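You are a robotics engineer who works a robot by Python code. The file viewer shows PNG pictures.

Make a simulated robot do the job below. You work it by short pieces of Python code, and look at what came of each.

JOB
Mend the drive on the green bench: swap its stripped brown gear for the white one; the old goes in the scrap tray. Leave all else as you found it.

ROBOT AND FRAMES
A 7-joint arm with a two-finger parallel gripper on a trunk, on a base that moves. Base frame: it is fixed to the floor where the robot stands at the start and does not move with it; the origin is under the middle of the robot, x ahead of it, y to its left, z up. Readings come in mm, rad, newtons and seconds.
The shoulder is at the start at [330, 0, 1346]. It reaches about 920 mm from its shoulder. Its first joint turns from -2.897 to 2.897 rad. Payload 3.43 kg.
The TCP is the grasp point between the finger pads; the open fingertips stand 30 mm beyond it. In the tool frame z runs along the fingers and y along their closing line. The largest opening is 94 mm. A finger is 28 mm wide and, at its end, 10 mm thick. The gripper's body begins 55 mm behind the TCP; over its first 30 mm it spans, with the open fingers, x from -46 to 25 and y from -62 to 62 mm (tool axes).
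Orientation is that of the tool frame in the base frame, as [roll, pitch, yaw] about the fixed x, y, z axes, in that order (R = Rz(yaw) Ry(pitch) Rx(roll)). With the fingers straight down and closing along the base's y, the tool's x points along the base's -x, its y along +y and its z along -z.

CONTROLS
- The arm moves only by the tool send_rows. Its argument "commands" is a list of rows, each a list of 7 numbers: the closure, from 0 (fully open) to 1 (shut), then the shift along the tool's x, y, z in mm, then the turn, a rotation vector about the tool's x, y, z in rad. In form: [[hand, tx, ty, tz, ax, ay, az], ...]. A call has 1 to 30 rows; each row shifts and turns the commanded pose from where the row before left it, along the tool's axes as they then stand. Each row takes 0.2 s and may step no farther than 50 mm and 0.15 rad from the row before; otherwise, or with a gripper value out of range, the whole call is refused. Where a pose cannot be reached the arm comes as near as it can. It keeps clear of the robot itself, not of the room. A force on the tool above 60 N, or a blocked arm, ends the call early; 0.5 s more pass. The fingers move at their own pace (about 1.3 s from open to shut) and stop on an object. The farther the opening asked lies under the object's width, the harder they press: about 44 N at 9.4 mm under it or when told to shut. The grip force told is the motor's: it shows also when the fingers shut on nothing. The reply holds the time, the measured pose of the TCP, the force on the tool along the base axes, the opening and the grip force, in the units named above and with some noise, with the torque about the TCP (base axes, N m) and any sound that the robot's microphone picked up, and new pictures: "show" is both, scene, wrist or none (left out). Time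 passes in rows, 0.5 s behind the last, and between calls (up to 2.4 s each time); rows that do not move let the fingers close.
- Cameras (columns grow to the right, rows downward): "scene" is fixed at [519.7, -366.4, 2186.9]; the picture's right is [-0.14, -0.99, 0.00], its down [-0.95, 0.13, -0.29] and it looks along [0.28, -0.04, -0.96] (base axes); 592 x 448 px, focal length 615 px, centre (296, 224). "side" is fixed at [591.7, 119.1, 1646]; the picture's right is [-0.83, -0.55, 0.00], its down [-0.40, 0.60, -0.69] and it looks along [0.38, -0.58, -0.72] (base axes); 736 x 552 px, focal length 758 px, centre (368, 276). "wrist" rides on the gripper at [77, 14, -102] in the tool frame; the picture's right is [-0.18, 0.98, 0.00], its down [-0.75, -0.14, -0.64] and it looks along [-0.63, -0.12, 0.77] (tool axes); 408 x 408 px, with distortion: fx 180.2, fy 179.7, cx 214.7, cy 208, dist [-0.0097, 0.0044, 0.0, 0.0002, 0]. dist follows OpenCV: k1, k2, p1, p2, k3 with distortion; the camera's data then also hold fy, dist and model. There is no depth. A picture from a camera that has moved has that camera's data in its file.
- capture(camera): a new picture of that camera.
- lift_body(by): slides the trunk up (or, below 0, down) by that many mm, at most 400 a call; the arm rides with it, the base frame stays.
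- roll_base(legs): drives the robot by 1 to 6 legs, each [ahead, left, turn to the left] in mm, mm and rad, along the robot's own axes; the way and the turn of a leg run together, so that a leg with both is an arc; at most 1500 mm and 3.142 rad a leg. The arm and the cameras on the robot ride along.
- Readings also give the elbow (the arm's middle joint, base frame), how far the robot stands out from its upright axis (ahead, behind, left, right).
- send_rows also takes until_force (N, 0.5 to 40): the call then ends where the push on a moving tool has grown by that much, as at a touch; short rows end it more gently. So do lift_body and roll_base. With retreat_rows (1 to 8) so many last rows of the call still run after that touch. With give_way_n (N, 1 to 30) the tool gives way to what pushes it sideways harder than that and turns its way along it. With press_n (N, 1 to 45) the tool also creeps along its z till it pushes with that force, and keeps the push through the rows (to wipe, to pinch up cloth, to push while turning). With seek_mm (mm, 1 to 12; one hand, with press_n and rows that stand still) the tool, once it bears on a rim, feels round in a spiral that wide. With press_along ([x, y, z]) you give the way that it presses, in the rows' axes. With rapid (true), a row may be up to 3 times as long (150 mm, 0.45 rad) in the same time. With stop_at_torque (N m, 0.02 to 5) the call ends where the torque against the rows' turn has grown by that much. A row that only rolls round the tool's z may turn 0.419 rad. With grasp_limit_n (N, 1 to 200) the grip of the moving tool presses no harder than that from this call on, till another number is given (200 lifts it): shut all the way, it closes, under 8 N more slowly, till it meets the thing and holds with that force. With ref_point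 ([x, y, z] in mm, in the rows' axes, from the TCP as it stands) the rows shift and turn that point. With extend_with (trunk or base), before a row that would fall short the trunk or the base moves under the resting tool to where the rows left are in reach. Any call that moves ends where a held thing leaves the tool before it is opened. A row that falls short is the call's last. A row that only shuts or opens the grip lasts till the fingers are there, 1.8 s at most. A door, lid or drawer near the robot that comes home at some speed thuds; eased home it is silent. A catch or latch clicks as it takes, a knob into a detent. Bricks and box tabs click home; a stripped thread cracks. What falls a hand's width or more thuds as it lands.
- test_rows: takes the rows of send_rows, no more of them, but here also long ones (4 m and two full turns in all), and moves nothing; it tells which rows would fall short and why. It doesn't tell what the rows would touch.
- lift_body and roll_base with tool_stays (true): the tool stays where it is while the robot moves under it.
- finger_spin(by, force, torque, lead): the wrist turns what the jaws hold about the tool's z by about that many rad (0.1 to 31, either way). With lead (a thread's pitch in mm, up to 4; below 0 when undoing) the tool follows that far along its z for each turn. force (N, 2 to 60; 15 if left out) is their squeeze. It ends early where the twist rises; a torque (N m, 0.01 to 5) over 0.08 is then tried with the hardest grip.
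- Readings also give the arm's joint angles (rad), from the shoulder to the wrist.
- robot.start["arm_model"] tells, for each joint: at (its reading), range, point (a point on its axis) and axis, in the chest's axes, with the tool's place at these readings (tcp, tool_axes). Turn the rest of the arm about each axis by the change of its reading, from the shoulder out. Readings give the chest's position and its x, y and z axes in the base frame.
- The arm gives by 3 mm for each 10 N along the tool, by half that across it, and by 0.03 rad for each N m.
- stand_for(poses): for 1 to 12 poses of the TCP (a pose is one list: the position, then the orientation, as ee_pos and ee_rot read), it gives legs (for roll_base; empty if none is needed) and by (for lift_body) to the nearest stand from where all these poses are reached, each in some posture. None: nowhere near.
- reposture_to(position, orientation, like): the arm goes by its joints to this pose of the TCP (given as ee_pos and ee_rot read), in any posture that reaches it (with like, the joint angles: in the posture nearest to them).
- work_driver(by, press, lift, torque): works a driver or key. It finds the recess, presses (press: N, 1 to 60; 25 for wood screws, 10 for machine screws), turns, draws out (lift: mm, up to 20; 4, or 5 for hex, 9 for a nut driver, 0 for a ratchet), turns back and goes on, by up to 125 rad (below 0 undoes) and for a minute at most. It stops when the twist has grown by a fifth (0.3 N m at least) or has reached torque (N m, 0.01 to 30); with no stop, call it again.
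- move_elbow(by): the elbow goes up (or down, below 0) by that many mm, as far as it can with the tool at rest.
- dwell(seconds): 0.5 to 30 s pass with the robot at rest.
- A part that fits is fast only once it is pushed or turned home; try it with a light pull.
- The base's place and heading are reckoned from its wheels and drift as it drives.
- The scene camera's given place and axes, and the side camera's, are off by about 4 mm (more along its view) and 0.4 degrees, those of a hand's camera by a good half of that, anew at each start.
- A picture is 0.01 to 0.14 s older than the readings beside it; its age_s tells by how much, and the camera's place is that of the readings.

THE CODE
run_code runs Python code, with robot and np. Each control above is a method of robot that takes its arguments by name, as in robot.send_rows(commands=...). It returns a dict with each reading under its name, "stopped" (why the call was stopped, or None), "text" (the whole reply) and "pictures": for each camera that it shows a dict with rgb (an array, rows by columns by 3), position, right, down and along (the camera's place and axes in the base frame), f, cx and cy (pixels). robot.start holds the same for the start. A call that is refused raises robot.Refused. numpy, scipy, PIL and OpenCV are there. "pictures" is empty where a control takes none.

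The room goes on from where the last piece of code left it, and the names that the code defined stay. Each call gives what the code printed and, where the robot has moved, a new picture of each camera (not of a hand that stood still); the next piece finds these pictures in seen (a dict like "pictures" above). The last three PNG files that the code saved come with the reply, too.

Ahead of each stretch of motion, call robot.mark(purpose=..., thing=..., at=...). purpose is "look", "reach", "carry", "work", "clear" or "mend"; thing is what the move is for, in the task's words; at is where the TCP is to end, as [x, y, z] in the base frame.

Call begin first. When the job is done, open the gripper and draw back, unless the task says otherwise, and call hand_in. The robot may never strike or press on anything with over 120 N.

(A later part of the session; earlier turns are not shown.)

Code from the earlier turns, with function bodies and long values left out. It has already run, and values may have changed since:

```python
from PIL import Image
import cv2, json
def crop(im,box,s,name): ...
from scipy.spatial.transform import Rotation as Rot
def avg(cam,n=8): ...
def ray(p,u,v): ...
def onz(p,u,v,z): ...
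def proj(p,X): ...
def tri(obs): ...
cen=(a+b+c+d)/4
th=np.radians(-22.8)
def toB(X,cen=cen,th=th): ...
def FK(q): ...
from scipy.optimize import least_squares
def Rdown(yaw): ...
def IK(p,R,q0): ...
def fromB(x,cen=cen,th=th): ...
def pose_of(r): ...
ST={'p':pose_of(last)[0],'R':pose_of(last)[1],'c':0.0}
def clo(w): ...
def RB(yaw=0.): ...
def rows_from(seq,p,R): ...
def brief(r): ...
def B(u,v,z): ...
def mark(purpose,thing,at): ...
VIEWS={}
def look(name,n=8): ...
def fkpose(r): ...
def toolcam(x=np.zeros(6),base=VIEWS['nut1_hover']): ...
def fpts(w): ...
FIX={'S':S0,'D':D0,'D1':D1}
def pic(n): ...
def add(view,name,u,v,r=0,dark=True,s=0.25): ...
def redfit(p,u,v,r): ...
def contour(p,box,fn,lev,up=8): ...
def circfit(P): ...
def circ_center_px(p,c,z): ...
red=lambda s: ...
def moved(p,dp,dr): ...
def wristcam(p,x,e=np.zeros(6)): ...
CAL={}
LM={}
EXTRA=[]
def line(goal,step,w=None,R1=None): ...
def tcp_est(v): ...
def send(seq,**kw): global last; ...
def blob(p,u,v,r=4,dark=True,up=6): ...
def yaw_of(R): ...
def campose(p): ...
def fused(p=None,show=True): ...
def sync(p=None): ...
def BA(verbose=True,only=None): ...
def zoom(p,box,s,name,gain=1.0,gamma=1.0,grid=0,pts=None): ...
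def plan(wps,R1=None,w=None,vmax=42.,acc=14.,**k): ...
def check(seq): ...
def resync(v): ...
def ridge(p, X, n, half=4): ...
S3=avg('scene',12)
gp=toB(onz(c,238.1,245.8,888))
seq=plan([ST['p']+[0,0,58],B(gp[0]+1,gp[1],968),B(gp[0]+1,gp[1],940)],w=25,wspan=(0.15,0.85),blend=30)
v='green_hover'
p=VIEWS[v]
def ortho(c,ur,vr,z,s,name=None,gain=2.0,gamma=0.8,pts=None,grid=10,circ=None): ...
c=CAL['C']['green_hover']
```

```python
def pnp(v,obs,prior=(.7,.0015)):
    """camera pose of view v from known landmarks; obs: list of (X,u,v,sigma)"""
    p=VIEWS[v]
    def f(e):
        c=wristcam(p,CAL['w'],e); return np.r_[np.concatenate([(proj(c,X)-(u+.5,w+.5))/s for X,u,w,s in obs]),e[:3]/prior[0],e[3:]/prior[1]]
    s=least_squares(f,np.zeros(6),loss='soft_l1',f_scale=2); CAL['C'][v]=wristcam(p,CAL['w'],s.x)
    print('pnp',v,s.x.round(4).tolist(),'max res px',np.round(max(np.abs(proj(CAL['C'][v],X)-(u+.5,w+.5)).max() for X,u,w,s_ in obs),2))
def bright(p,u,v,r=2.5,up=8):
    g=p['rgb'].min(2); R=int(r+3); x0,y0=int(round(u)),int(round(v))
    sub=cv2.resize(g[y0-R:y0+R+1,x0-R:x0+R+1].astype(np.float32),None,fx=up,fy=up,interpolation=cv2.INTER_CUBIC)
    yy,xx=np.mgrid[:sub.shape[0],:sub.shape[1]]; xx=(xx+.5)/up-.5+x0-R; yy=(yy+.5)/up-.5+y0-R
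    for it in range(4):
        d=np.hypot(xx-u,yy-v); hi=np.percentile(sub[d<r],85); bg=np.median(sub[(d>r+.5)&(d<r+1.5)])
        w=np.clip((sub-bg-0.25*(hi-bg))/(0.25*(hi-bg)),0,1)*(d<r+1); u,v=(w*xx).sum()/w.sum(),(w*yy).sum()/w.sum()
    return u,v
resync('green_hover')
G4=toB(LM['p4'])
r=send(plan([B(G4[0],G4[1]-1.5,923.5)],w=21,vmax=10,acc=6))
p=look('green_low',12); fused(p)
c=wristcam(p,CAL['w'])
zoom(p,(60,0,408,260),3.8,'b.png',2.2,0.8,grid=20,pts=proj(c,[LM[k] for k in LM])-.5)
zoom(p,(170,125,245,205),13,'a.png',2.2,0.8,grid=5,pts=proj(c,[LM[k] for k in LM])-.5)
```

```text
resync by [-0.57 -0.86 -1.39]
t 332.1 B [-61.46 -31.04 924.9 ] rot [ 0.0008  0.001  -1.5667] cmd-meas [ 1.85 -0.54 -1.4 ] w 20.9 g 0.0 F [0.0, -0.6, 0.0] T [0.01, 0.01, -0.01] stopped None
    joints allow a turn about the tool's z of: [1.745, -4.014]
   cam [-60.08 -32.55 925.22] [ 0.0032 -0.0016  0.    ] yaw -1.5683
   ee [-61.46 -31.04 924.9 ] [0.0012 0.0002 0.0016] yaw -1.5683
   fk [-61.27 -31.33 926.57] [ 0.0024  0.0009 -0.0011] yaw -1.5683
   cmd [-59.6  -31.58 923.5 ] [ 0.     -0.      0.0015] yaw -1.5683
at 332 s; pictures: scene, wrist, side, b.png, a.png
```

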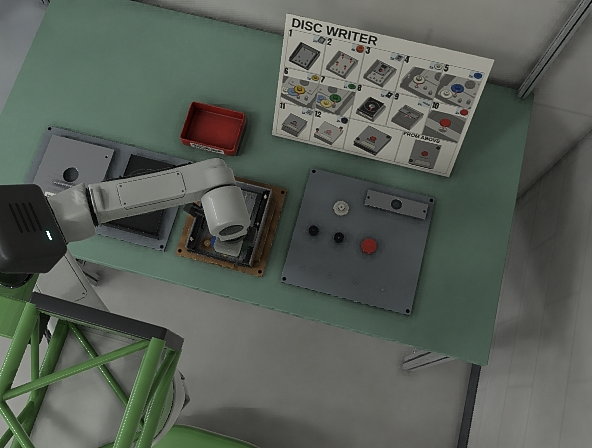

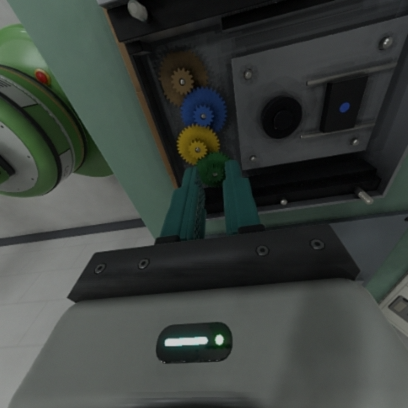

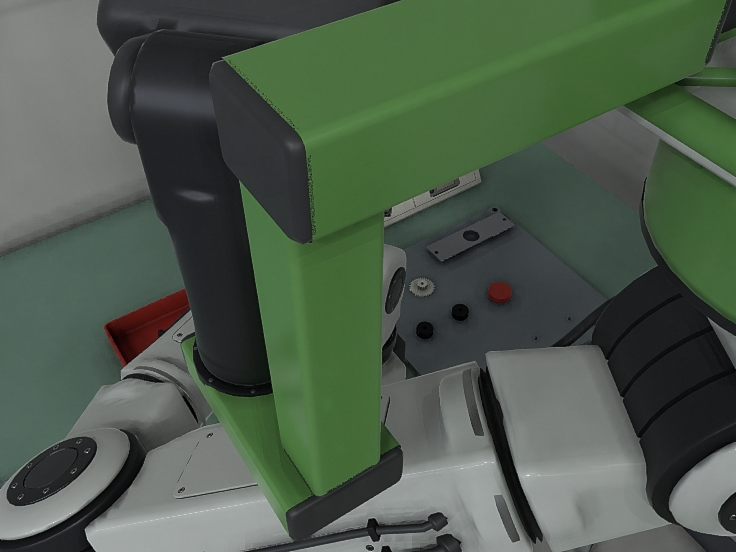

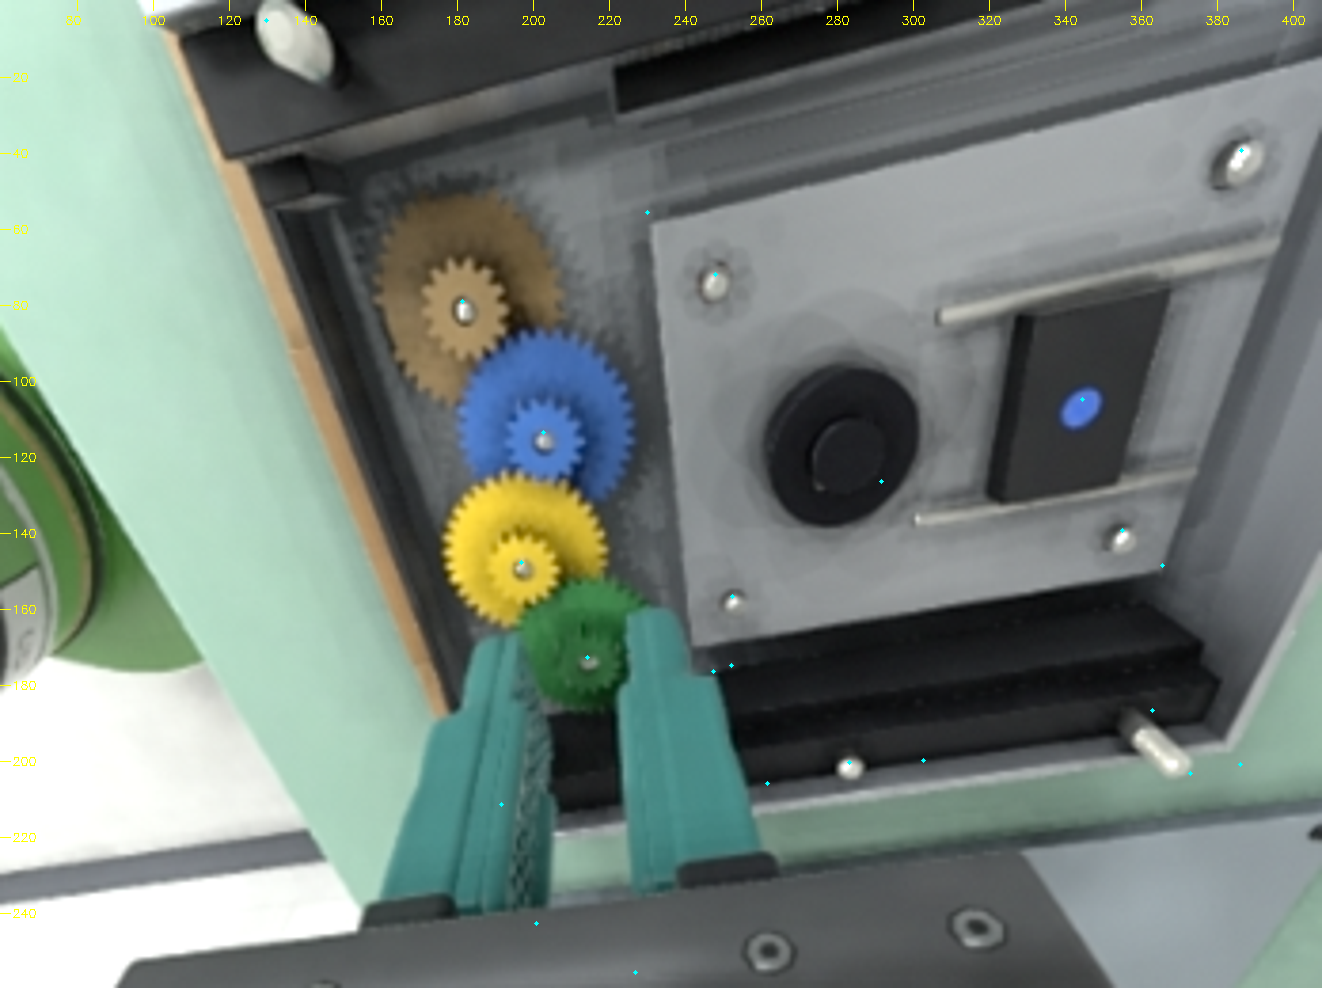

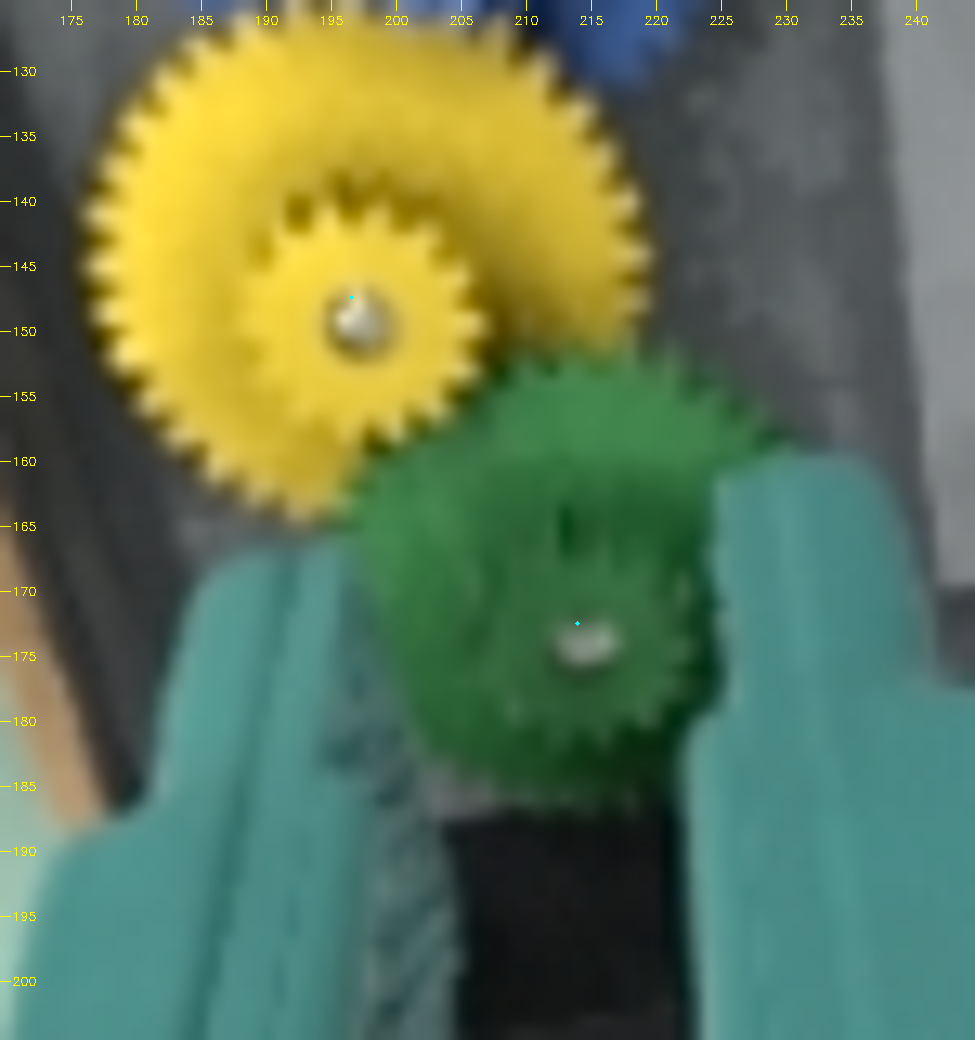

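```python
import time
def blueblob(p,u,v,r=7):
    im=p['rgb']; x0,y0=int(round(u)),int(round(v)); R=r+3
    sub=im[max(y0-R,0):y0+R+1,x0-R:x0+R+1]; m=sub[...,2]-0.5*(sub[...,0]+sub[...,1])
    w=np.clip((m/m.max()-0.3)/0.4,0,1); yy,xx=np.mgrid[max(y0-R,0):y0+R+1,x0-R:x0+R+1]
    return (w*xx[:w.shape[0],:w.shape[1]]).sum()/w.sum(),(w*yy[:w.shape[0],:w.shape[1]]).sum()/w.sum()
def size_px(c,X,rad):
    a=proj(c,X); return 0.5*(np.linalg.norm(proj(c,X+[rad,0,0])-a)+np.linalg.norm(proj(c,X+[0,rad,0])-a))
def visible(c,X,w):
    u,v=proj(c,X)-.5
    if not(8<u<399 and 8<v<232-(u-210)*0.11) or (np.array(X)-c['position'])@c['along']<=0: return False
    tc=toolcam(CAL['w'])
    for s in(-1,1):
        P=np.array([[x,s*(w/2+t),z] for x in(-15,15) for t,z in((-1,31),(11,31),(-2,5),(22,5),(-2,-50),(24,-50))])
        h=cv2.convexHull((proj(tc,P)-.5).astype(np.float32))
        if cv2.pointPolygonTest(h,(float(u),float(v)),True)>-4: return False
    return True
RAD={'m1':2,'m2':2,'m3':2,'m4':2,'bpL':2.3,'bpR':2.3,'p1':1.5,'p2':1.5,'p3':1.5,'p4':1.5}
def track(v,names,store=True,extra=[]):
    p=VIEWS[v]; c=wristcam(p,CAL['w']); obs=[]
    for it in range(2):
        obs=[]; got={}
        for k in names:
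            X=LM[k]
            if not visible(c,X,p['w']): continue
            u,w=proj(c,X)-.5
            try:
                if k=='lens': q=blueblob(p,u,w,int(size_px(c,X,5))); s=.3
                elif k in RAD: q=bright(p,u,w,max(1.8,size_px(c,X,RAD[k]))); s=.45
                else: q=blob(p,u,w,max(3,int(size_px(c,X,4.5)+1))); s=.3
            except Exception as ex: continue
            if np.isfinite(q).all() and np.hypot(q[0]-u,q[1]-w)<(3.5 if it==0 else 1.8) and (q[0],q[1])!=(u,w): obs.append((X,q[0],q[1],s)); got[k]=(q,s)
        if obs+extra: pnp(v,obs+extra,(.9,.002)); c=CAL['C'][v]
        else: CAL['C'][v]=c
    print('  used',{k:np.round(proj(c,LM[k])-.5-q,1).tolist() for k,(q,s) in got.items()})
    if store:
        for k,(q,s) in got.items(): add(v,k,q[0],q[1],s=s)
    t,Rt=tcp_est(v); print('  tcp',toB(t).round(2),'tilt',Rot.from_matrix(Rt@RB(yaw_of(Rt)).T).as_rotvec()[:2].round(4),'yaw',round(yaw_of(Rt),4),'cmd',toB(ST['p']).round(2))
    return t,Rt
INS=['m1','m2','m3','m4','lens','bpL','bpR','Bnl','Bfl','Rfl','Lnr']
track('green_hover',INS+['p1','p2','p3','p4'])
track('green_low',INS+['p1','p2','p3','p4'])
add('green_low','mNL',231.2,58.6,s=.5); add('green_low','mFR',365.3,150.5,s=.8)
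for v in('tr_grip','tr_lift'): track(v,['Bnl','bpL'])
EXTRA.append(lambda X:[(X[k][2]-X['m1'][2])/0.3 for k in('m2','m3','m4')]+[(X[k][2]-X['mNL'][2])/0.2 for k in('mFL','mFR')]+[(X['bpL'][2]-X['bpR'][2])/0.3]+[(X['p1'][2]-2*X['p2'][2]+X['p3'][2])/0.2,(X['p2'][2]-2*X['p3'][2]+X['p4'][2])/0.2])
t0=time.time(); BA(False,only=['p1','p2','p3','p4','m1','m2','m3','m4','lens','bpL','bpR','mNL']); print(time.time()-t0)
t,Rt=tcp_est('green_low'); print(toB(t),Rt.T@(LM['p4']-t))
```

```text
pnp green_hover [-0.2918, 0.026, -0.4115, 0.0001, 0.0006, -0.0005] max res px 0.49
pnp green_hover [-0.2918, 0.0196, -0.4012, 0.0001, 0.0005, -0.0006] max res px 0.49
  used {'m1': [0.2, -0.1], 'm2': [0.1, -0.3], 'm3': [-0.2, 0.5], 'm4': [-0.1, -0.2], 'lens': [0.1, -0.0], 'bpR': [-0.1, -0.0], 'Rfl': [0.1, -0.0], 'p1': [-0.1, -0.1], 'p2': [0.0, -0.1], 'p3': [-0.5, 0.0], 'p4': [0.2, 0.3]}
  tcp [-59.02 -30.62 938.42] tilt [ 0.0024 -0.0004] yaw -1.5693 cmd [-59.6  -31.58 923.5 ]
pnp green_low [0.5132, 1.1265, -0.6816, 0.001, 0.0004, -0.0004] max res px 0.78
pnp green_low [0.504, 1.1471, -0.6119, 0.0009, 0.0002, -0.0005] max res px 0.81
  used {'m1': [0.2, -0.1], 'm2': [-0.1, -0.1], 'm3': [-0.2, 0.8], 'm4': [0.1, -0.5], 'lens': [0.2, -0.2], 'bpR': [-0.2, -0.2], 'p1': [0.1, -0.1], 'p2': [-0.1, -0.2], 'p3': [-0.0, 0.4], 'p4': [-0.5, 0.2]}
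  tcp [-60.16 -31.22 924.56] tilt [ 0.0041 -0.0014] yaw -1.5689 cmd [-59.6  -31.58 923.5 ]
pnp tr_grip [-0.4872, 0.5738, -0.3987, 0.0001, 0.0006, 0.001] max res px 0.24
pnp tr_grip [-0.4953, 0.5715, -0.3992, 0.0001, 0.0006, 0.001] max res px 0.23
  used {'Bnl': [-0.0, 0.1], 'bpL': [-0.1, -0.2]}
  tcp [-99.96   2.99 926.13] tilt [0.0005 0.0038] yaw -1.569 cmd [-59.6  -31.58 923.5 ]
pnp tr_lift [0.2208, -0.1468, -0.3673, -0.0001, -0.0002, -0.0002] max res px 0.08
pnp tr_lift [0.2231, -0.1492, -0.3707, -0.0001, -0.0002, -0.0002] max res px 0.08
  used {'Bnl': [0.1, -0.0], 'bpL': [-0.1, 0.0]}
  tcp [-101.61    2.99  943.19] tilt [0.0024 0.0027] yaw -1.5683 cmd [-59.6  -31.58 923.5 ]
wrist [0.3417, 1.1392, -0.4153, 0.0016, 0.0002, 0.0018] sd [0.2902, 0.2142, 0.3877, 0.0009, 0.0013, 0.0013] pad 1.09 zmat 867.49 0.42 cost 47.9
  bpL [ -4.    68.03 903.58] [0.31 0.3  0.62]
  bpR [ -4.01 -59.97 903.52] [0.31 0.55 0.62]
  lens [ 37.99   4.19 887.54] [0.62 0.64 1.4 ]
  m1 [-25.46  34.02 882.21] [0.38 0.39 1.23]
  m2 [-25.32 -25.13 882.2 ] [0.39 0.62 1.24]
  m3 [ 56.31  34.85 882.18] [0.78 0.5  1.25]
  m4 [ 56.32 -25.13 882.23] [0.61 0.8  1.23]
  mNL [-35.17  44.04 879.6 ] [0.39 0.41 1.43]
  p1 [-69.4   38.15 879.01] [0.41 0.41 1.61]
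  p2 [-59.75  15.43 882.5 ] [0.38 0.41 1.14]
  p3 [-69.24  -7.02 885.99] [0.42 0.44 0.93]
  p4 [-59.43 -29.97 889.47] [0.46 0.55 1.15]
  resid ('w1', 'nutF') [1.58 0.85]
8.698309421539307
[-60.18794814 -31.30857484 924.83586511] [ 1.17542778  0.7499926  35.37154735]
at 332 s; pictures: none, as the robot has not moved
```

```python
def dB(du,dv,dz): return B(du,dv,dz)-B(0,0,0)
g=ST['p']+dB(0.7,-0.1,-11.2)
r=send(plan([g],vmax=3.5,acc=3),until_force=3)
if not r['stopped']: r=send([(g,ST['R'],1.0)],grasp_limit_n=22)
p=look('green_grip',12)
t,Rt=track('green_grip',INS+['p1','p2','p3']); print(Rt.T@(LM['p4']-t))
zoom(p,(170,130,245,210),13,'a.png',2.6,0.8,grid=5,pts=proj(CAL['C']['green_grip'],[LM[k] for k in LM])-.5)
```

```text
t 333.9 B [-61.49 -31.48 914.2 ] rot [ 0.0008  0.001  -1.5667] cmd-meas [ 2.45 -0.18  0.15] w 20.9 g 0.1 F [-0.9, -0.3, 1.5] T [0.02, 0.01, -0.01] stopped stopped in row 5: the force on the tool changed by as much as was asked; the commanded pose now lies on the row's line, as far along as the tool got
    joints allow a turn about the tool's z of: [2.094, -4.189]
    stopped in row 5: the force on the tool changed by as much as was asked; the commanded pose now lies on the row's line, as far along as the tool got
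pnp green_grip [-0.4686, 0.0676, -0.2306, 0.0003, 0.0001, -0.0004] max res px 0.51
pnp green_grip [-0.4654, 0.0612, -0.2933, 0.0004, -0.0, -0.0004] max res px 0.54
  used {'m1': [0.3, 0.2], 'm2': [0.1, -0.5], 'm4': [-0.1, 0.1], 'lens': [0.1, 0.0], 'bpR': [-0.1, -0.1], 'p1': [-0.1, 0.2], 'p2': [-0.5, -0.0], 'p3': [0.0, -0.1]}
  tcp [-59.67 -32.12 913.11] tilt [0.0016 0.0004] yaw -1.5695 cmd [-59.03 -31.66 914.35]
[ 2.11100699  0.2607971  23.64496837]
at 334 s; pictures: scene, wrist, side, a.png
```

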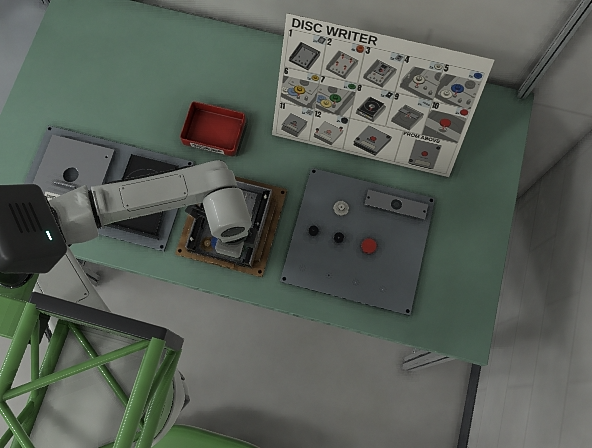

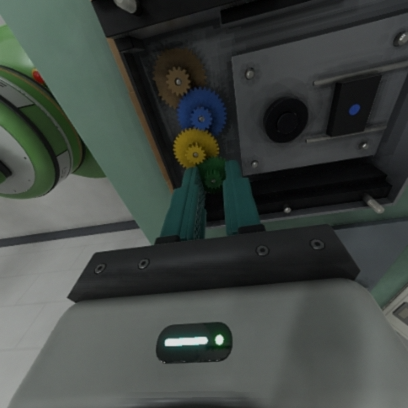

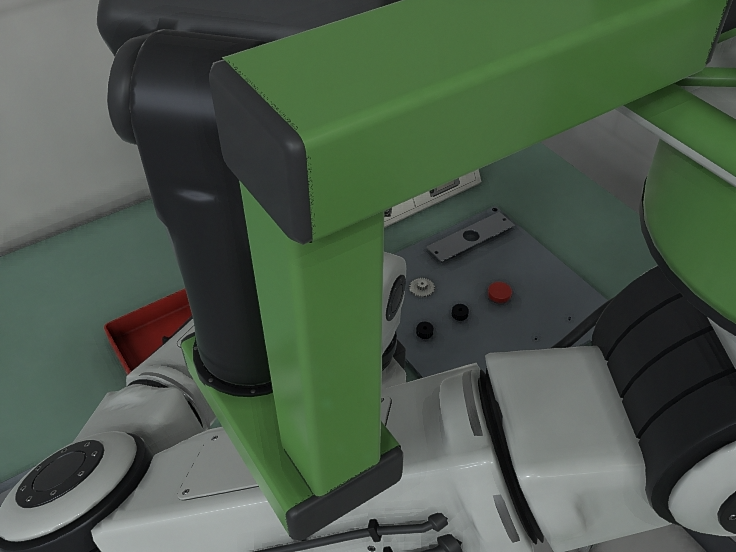

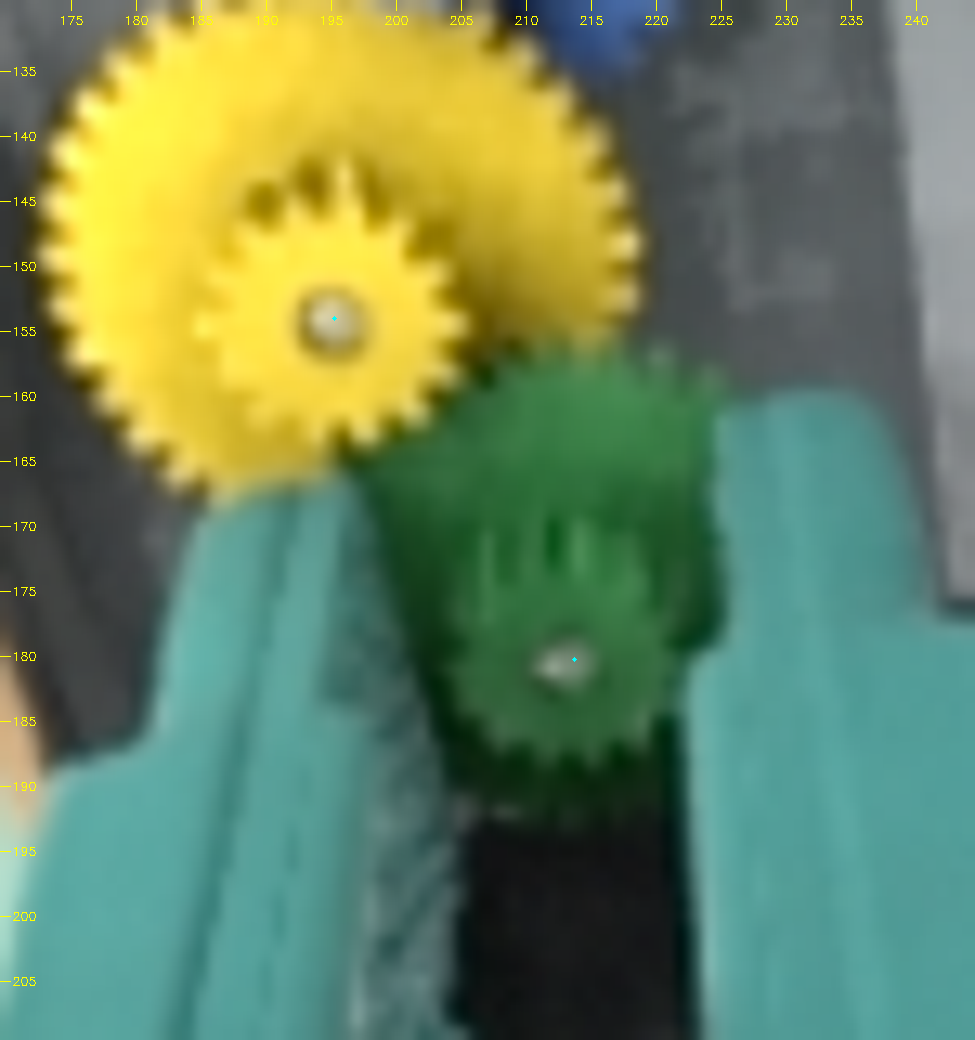

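```python
g=ST['p']+[0,0,0.8]
r=send([(g,ST['R'],1.0),(g,ST['R'],1.0)],grasp_limit_n=22)
p=look('green_grip2',12)
t,Rt=track('green_grip2',INS+['p1','p2','p3']); print(Rt.T@(LM['p4']-t))
zoom(p,(170,130,245,210),13,'a.png',2.6,0.8,grid=5)
if 13<r['width']<17:
    mark('carry',"green gear",B(-25,-275,900))
    r=send([(ST['p']+[0,0,z],ST['R'],1.0) for z in (1.2,2.8,5,7.5,10,12.5,15)],until_force=8)
    p=look('green_lift',12)
    t,Rt=track('green_lift',INS+['p1','p2','p3']); print(Rt.T@(LM['p4']-t))
    zoom(p,(170,130,245,210),13,'b.png',2.6,0.8,grid=5)
```

```text
t 335.3 B [-60.66 -31.9  915.1 ] rot [-0.0005  0.0041 -1.5667] cmd-meas [1.63 0.24 0.05] w 12.5 g 21.7 F [-0.9, -0.6, 0.3] T [0.01, -0.02, 0.02] stopped None
    joints allow a turn about the tool's z of: [2.094, -4.189]
pnp green_grip2 [-0.199, 0.5243, -0.2102, 0.0003, -0.0003, -0.0003] max res px 0.46
pnp green_grip2 [-0.1992, 0.5247, -0.2094, 0.0003, -0.0003, -0.0003] max res px 0.46
  used {'m1': [-0.1, 0.3], 'm2': [-0.4, -0.0], 'm4': [-0.1, 0.0], 'lens': [0.2, -0.1], 'bpR': [-0.1, 0.1], 'p1': [0.1, 0.0], 'p2': [0.0, 0.1], 'p3': [-0.0, -0.5]}
  tcp [-59.24 -32.17 913.66] tilt [0.0032 0.0019] yaw -1.5685 cmd [-59.03 -31.66 915.15]
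[ 2.1457979  -0.11854536 24.2022217 ]
at 335 s; pictures: scene, wrist, side, a.png
```

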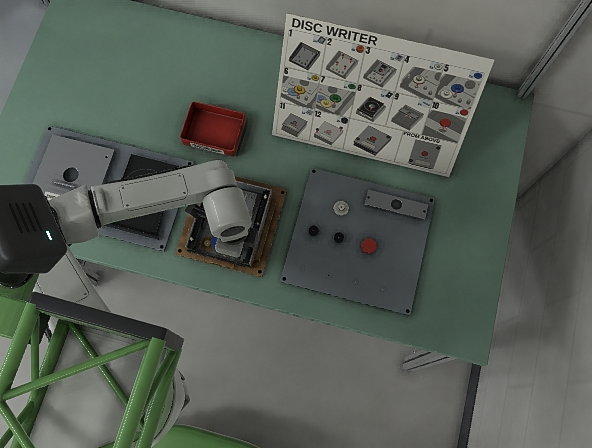

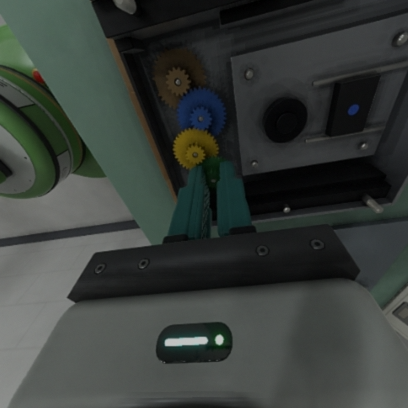

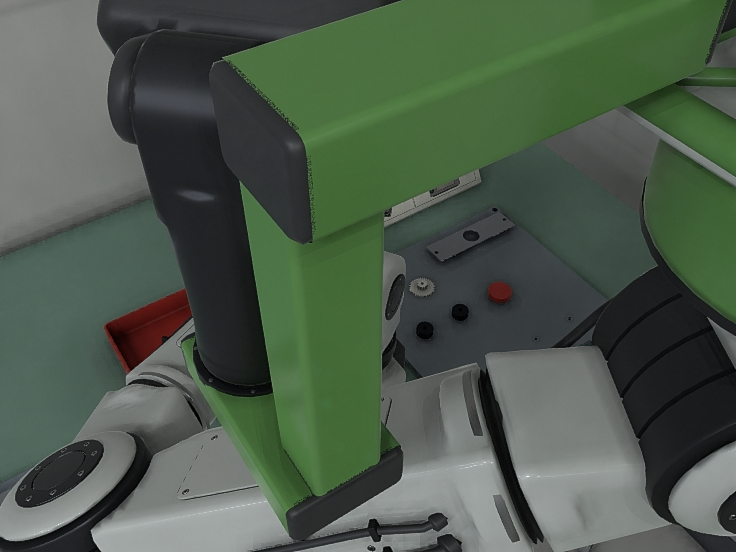

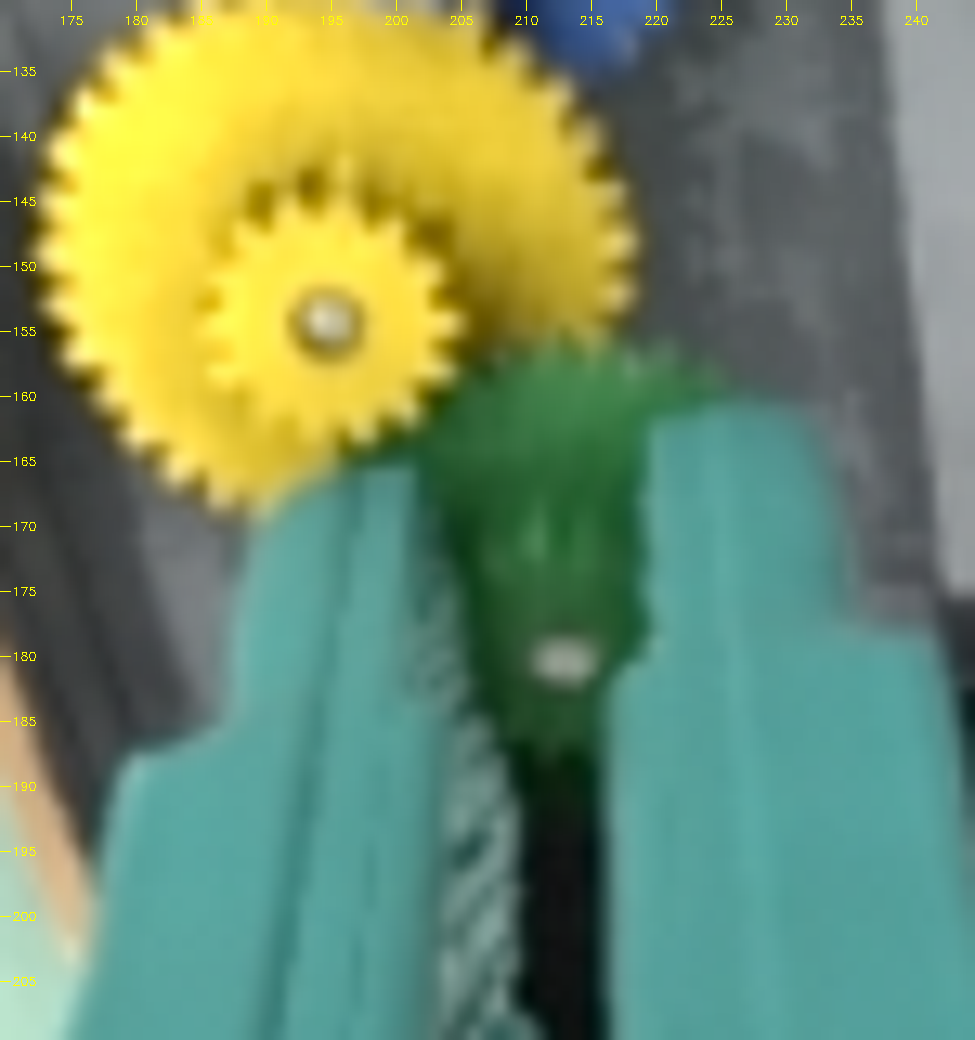

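```python
mark('carry',"green gear",B(-25,-275,901))
r=send([(ST['p']+[0,0,z],ST['R'],1.0) for z in (1.2,2.8,5,7.5,10,12.5,15)],until_force=8)
p=look('green_lift',12)
t,Rt=track('green_lift',INS+['p1','p2','p3']); print(Rt.T@(LM['p4']-t))
zoom(p,(170,130,245,210),13,'b.png',2.6,0.8,grid=5,pts=proj(CAL['C']['green_lift'],[LM['p4']])-.5)
```

```text
t 337.0 B [-60.4 -32.  929.4] rot [ 0.0004  0.0021 -1.5667] cmd-meas [1.37 0.34 0.75] w 12.5 g 21.8 F [-1.3, 0.3, -0.2] T [0.0, -0.01, -0.01] stopped None
    joints allow a turn about the tool's z of: [1.92, -4.014]
pnp green_lift [0.0587, -0.1009, -0.4489, 0.0003, 0.0001, -0.0005] max res px 0.4
pnp green_lift [0.0592, -0.0997, -0.4524, 0.0003, 0.0001, -0.0004] max res px 0.4
  used {'m1': [-0.0, 0.1], 'm2': [-0.0, -0.2], 'm3': [-0.2, -0.1], 'm4': [-0.4, 0.1], 'lens': [0.2, 0.0], 'bpR': [-0.2, -0.0], 'p1': [0.1, -0.1], 'p2': [0.1, -0.1], 'p3': [0.1, 0.4]}
  tcp [-59.84 -32.43 927.57] tilt [0.0033 0.0009] yaw -1.5688 cmd [-59.03 -31.66 930.15]
[ 2.35266892  0.49221542 38.10371283]
at 337 s; pictures: scene, wrist, side, b.png
```

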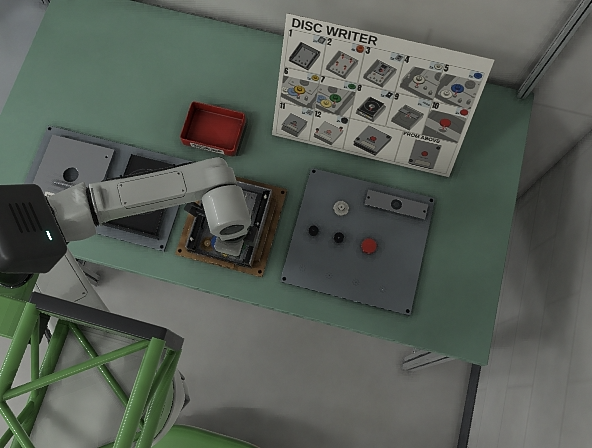

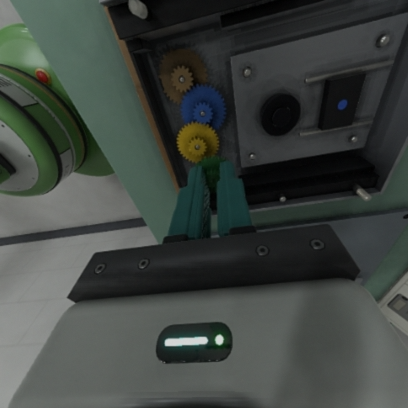

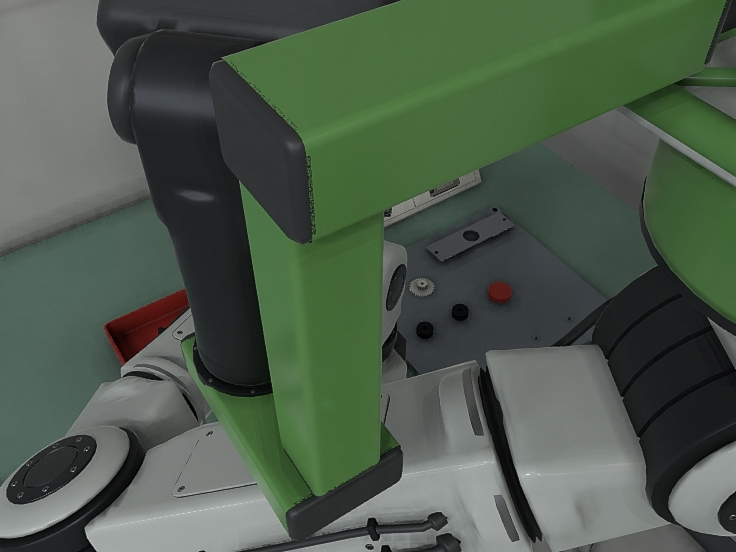

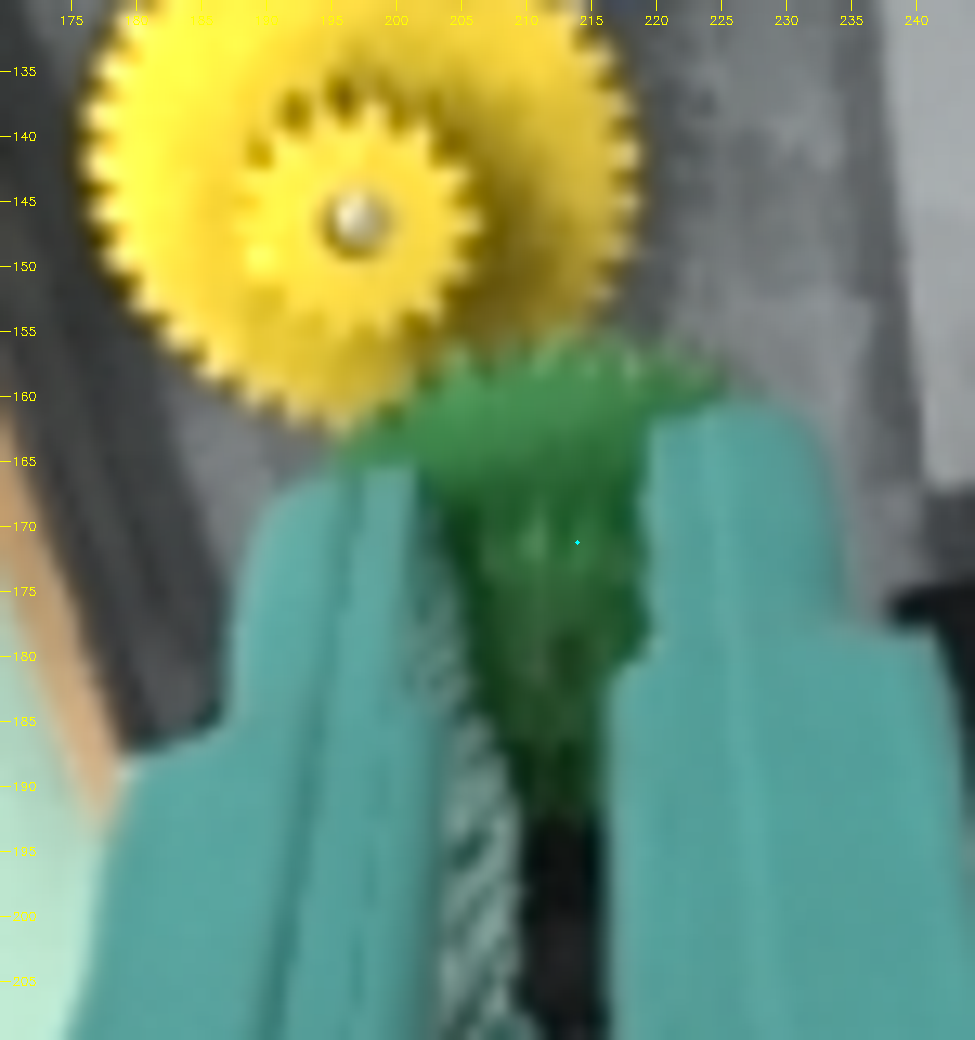

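```python
REST={}
def set_down(name,uv,zpre,ztrav=962,depth=12):
    seq=plan([np.r_[ST['p'][:2],ztrav],B(*uv,ztrav),B(*uv,zpre)],blend=25)
    check(seq); r=send(seq)
    r=send(line(ST['p']+[0,0,-depth],1.3),until_force=2.5)
    p=look(name+'_down'); P,R=fused(p); REST[name]=toB(P); return p
p=set_down('green',(-24,-275),909)
zoom(p,(0,0,408,260),3.3,'b.png',1.8,0.8,grid=20,pts=proj(wristcam(p,CAL['w']),[LM[k] for k in LM])-.5)
zoom(p,(170,130,245,210),13,'a.png',2.6,0.8,grid=5)
```

```text
11 every row is in reach
t 339.5 B [ -25.16 -273.52  910.1 ] rot [ 0.0004  0.0021 -1.5707] cmd-meas [ 1.16 -1.48 -1.1 ] w 12.5 g 21.9 F [-0.2, 0.1, -0.6] T [-0.01, 0.01, -0.02] stopped None
    joints allow a turn about the tool's z of: [2.793, -3.84]
t 341.6 B [ -28.   -274.49  902.2 ] rot [ 0.0001  0.0056 -1.5676] cmd-meas [ 4.   -0.51  0.  ] w 12.5 g 21.8 F [0.2, -0.3, 2.6] T [0.01, -0.02, 0.02] stopped stopped in row 8: the force on the tool changed by as much as was asked; the commanded pose now lies on the row's line, as far along as the tool got
    joints allow a turn about the tool's z of: [2.793, -3.84]
    stopped in row 8: the force on the tool changed by as much as was asked; the commanded pose now lies on the row's line, as far along as the tool got
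   cam [ -25.8  -275.06  900.31] [0.003  0.0001 0.    ] yaw -1.5682
   ee [ -28.   -274.49  902.2 ] [0.0036 0.0035 0.0005] yaw -1.5682
   fk [ -26.48 -275.38  902.45] [0.0028 0.0018 0.0007] yaw -1.5682
   cmd [ -24.  -275.   902.2] [ 0.     -0.      0.0014] yaw -1.5682
at 342 s; pictures: scene, wrist, side, b.png, a.png
```

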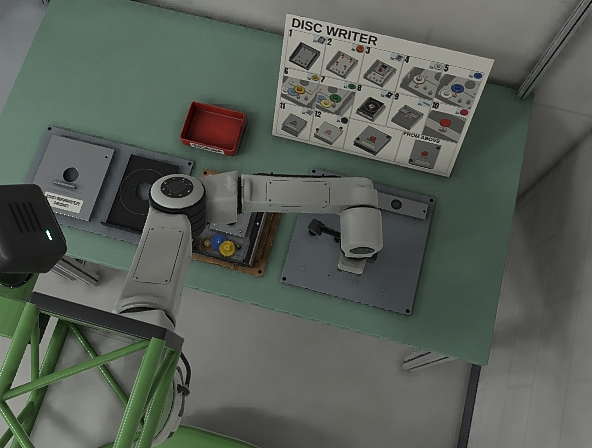

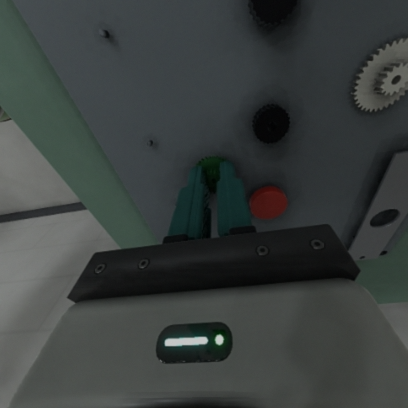

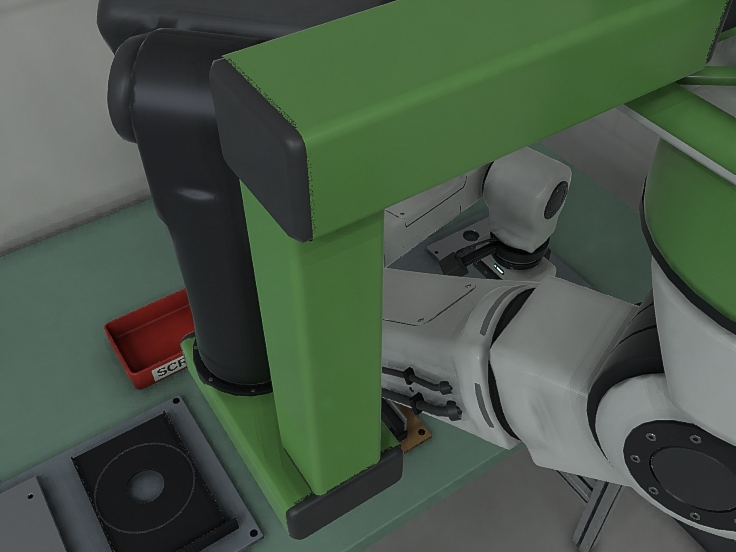

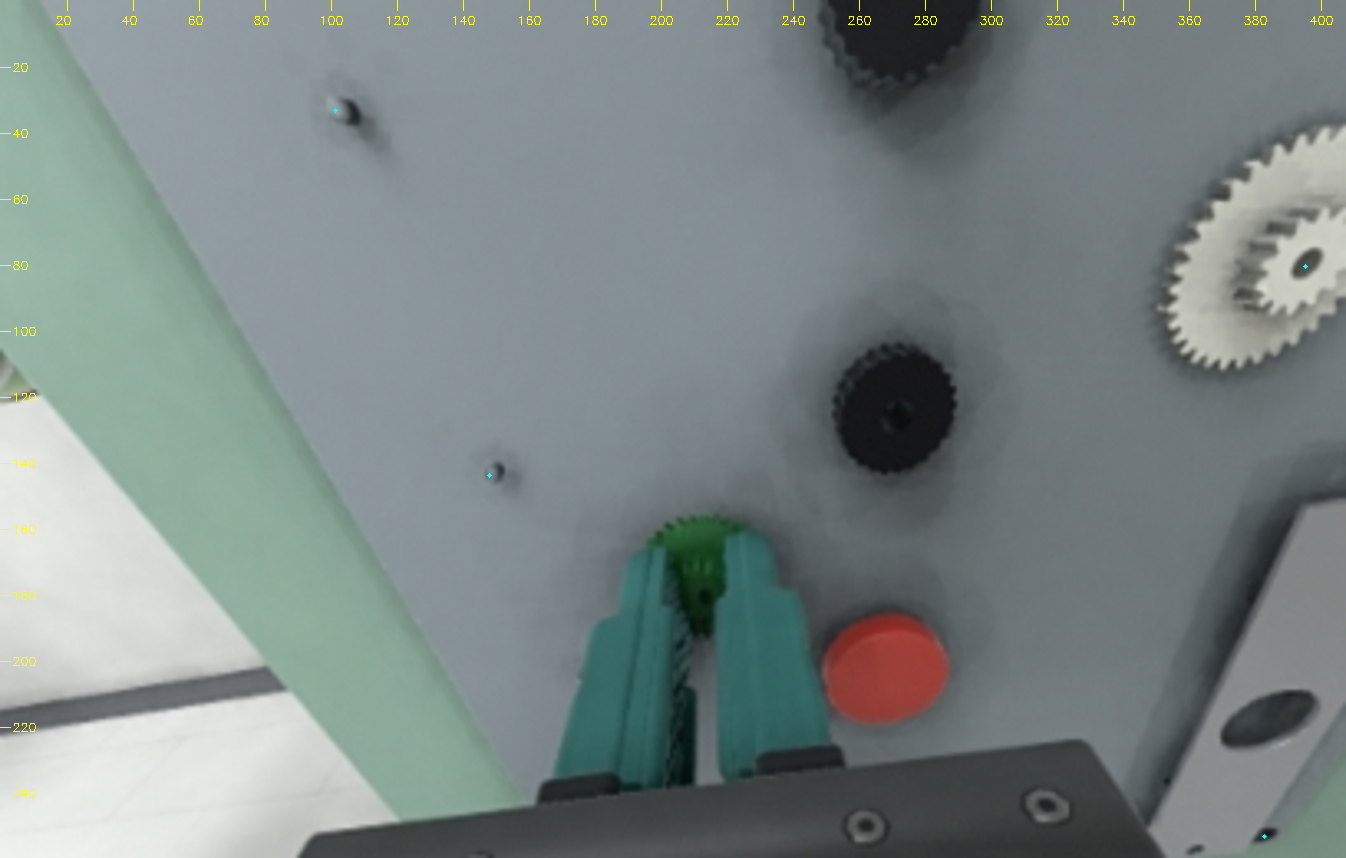

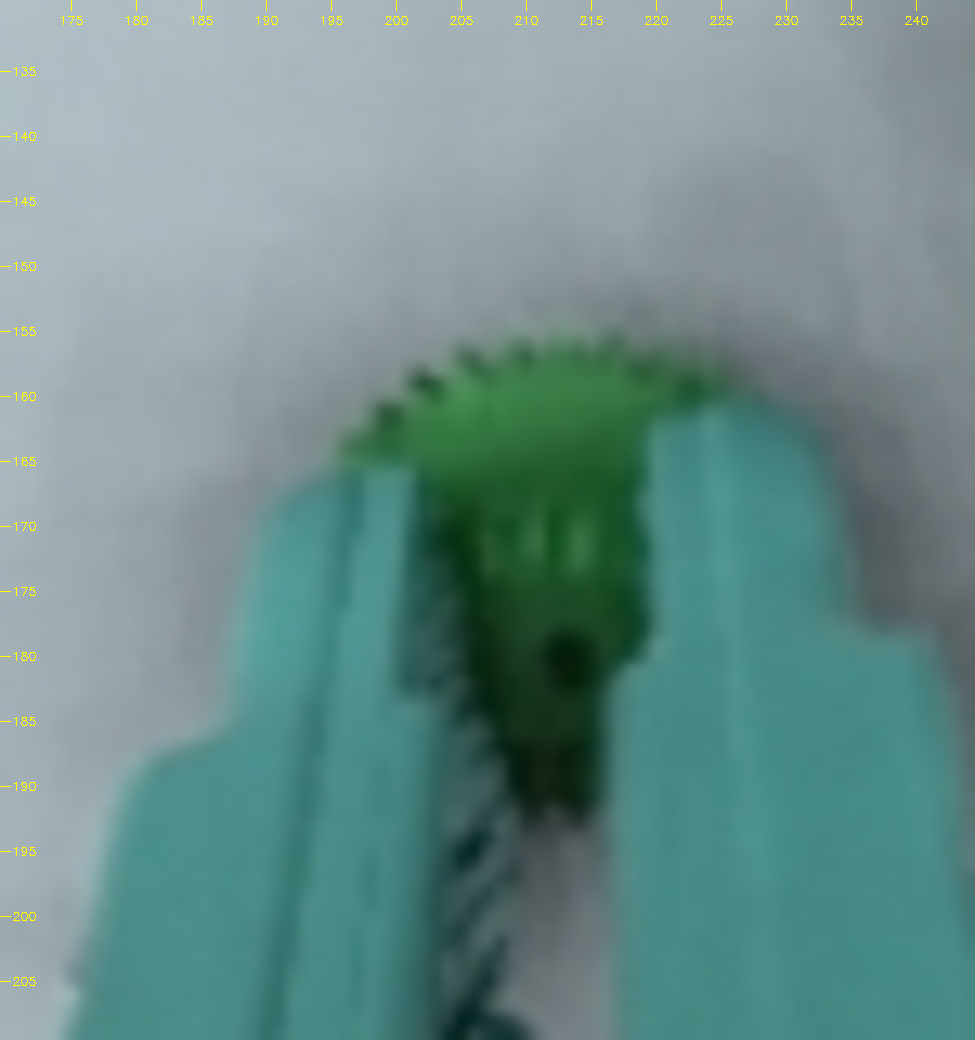

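```python
def release(thing,w):
    mark('clear',thing,ST['p']+[0,0,40]); return send([(ST['p'],ST['R'],clo(w))])
def hover(uv,z,ztrav=962,w=None,R1=None,bias=(1.3,0.3,1.5)):
    seq=plan([np.r_[ST['p'][:2],ztrav],B(uv[0]+bias[0],uv[1]+bias[1],ztrav),B(uv[0]+bias[0],uv[1]+bias[1],z+bias[2])],R1,w=w,blend=25,rspan=(0.1,0.9),wspan=(0.15,0.8))
    check(seq); return send(seq)
release('green gear',19.5)
p=look('green_released')
G3=toB(LM['p3'])
mark('reach','yellow gear',B(G3[0],G3[1]-2,910))
hover((G3[0]+0.3,G3[1]-2),921.5)
p=look('yel_low',12)
t,Rt=track('yel_low',INS+['p1','p2','p3']); print(Rt.T@(LM['p3']-t))
c=CAL['C']['yel_low']
zoom(p,(60,0,408,260),3.8,'b.png',2.2,0.8,grid=20,pts=proj(c,[LM[k] for k in LM])-.5)
zoom(p,(165,125,245,215),12,'a.png',2.6,0.8,grid=5,pts=proj(c,[LM[k] for k in LM])-.5)
```

```text
t 342.4 B [ -27.68 -274.47  901.7 ] rot [ 0.0001  0.0056 -1.5676] cmd-meas [ 3.68 -0.53  0.5 ] w 19.4 g 0.0 F [0.0, 0.8, 0.3] T [-0.04, 0.02, 0.02] stopped None
    mean force: [0.1, 0.15, 0.81]
    joints allow a turn about the tool's z of: [2.793, -3.84]
12 every row is in reach
t 345.3 B [-67.25  -7.44 922.  ] rot [ 0.0001  0.0056 -1.5676] cmd-meas [-0.38 -1.28  1.  ] w 19.4 g 0.0 F [0.7, 0.2, -0.7] T [0.03, 0.0, 0.03] stopped None
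    joints allow a turn about the tool's z of: [1.745, -4.189]
   blob off 131.3 18.9 131.9 21.3
pnp yel_low [0.5884, 0.8646, 0.136, 0.0012, -0.0002, -0.0002] max res px 1.02
pnp yel_low [0.5561, 0.8784, 0.0338, 0.0006, -0.0003, 0.0006] max res px 1.12
  used {'m1': [0.1, 0.2], 'm3': [-0.1, -0.2], 'm4': [-0.2, -0.1], 'lens': [0.2, 0.0], 'bpL': [0.5, -0.0], 'bpR': [-0.1, -0.0], 'Bnl': [0.0, 0.2], 'p1': [-0.2, -0.1], 'p2': [-0.0, 0.1], 'p3': [-1.1, -0.5]}
  tcp [-66.41  -8.78 920.51] tilt [0.0035 0.0025] yaw -1.5677 cmd [-67.64  -8.72 923.  ]
[ 1.68606356 -2.69958852 34.53602017]
at 345 s; pictures: scene, wrist, side, b.png, a.png
```

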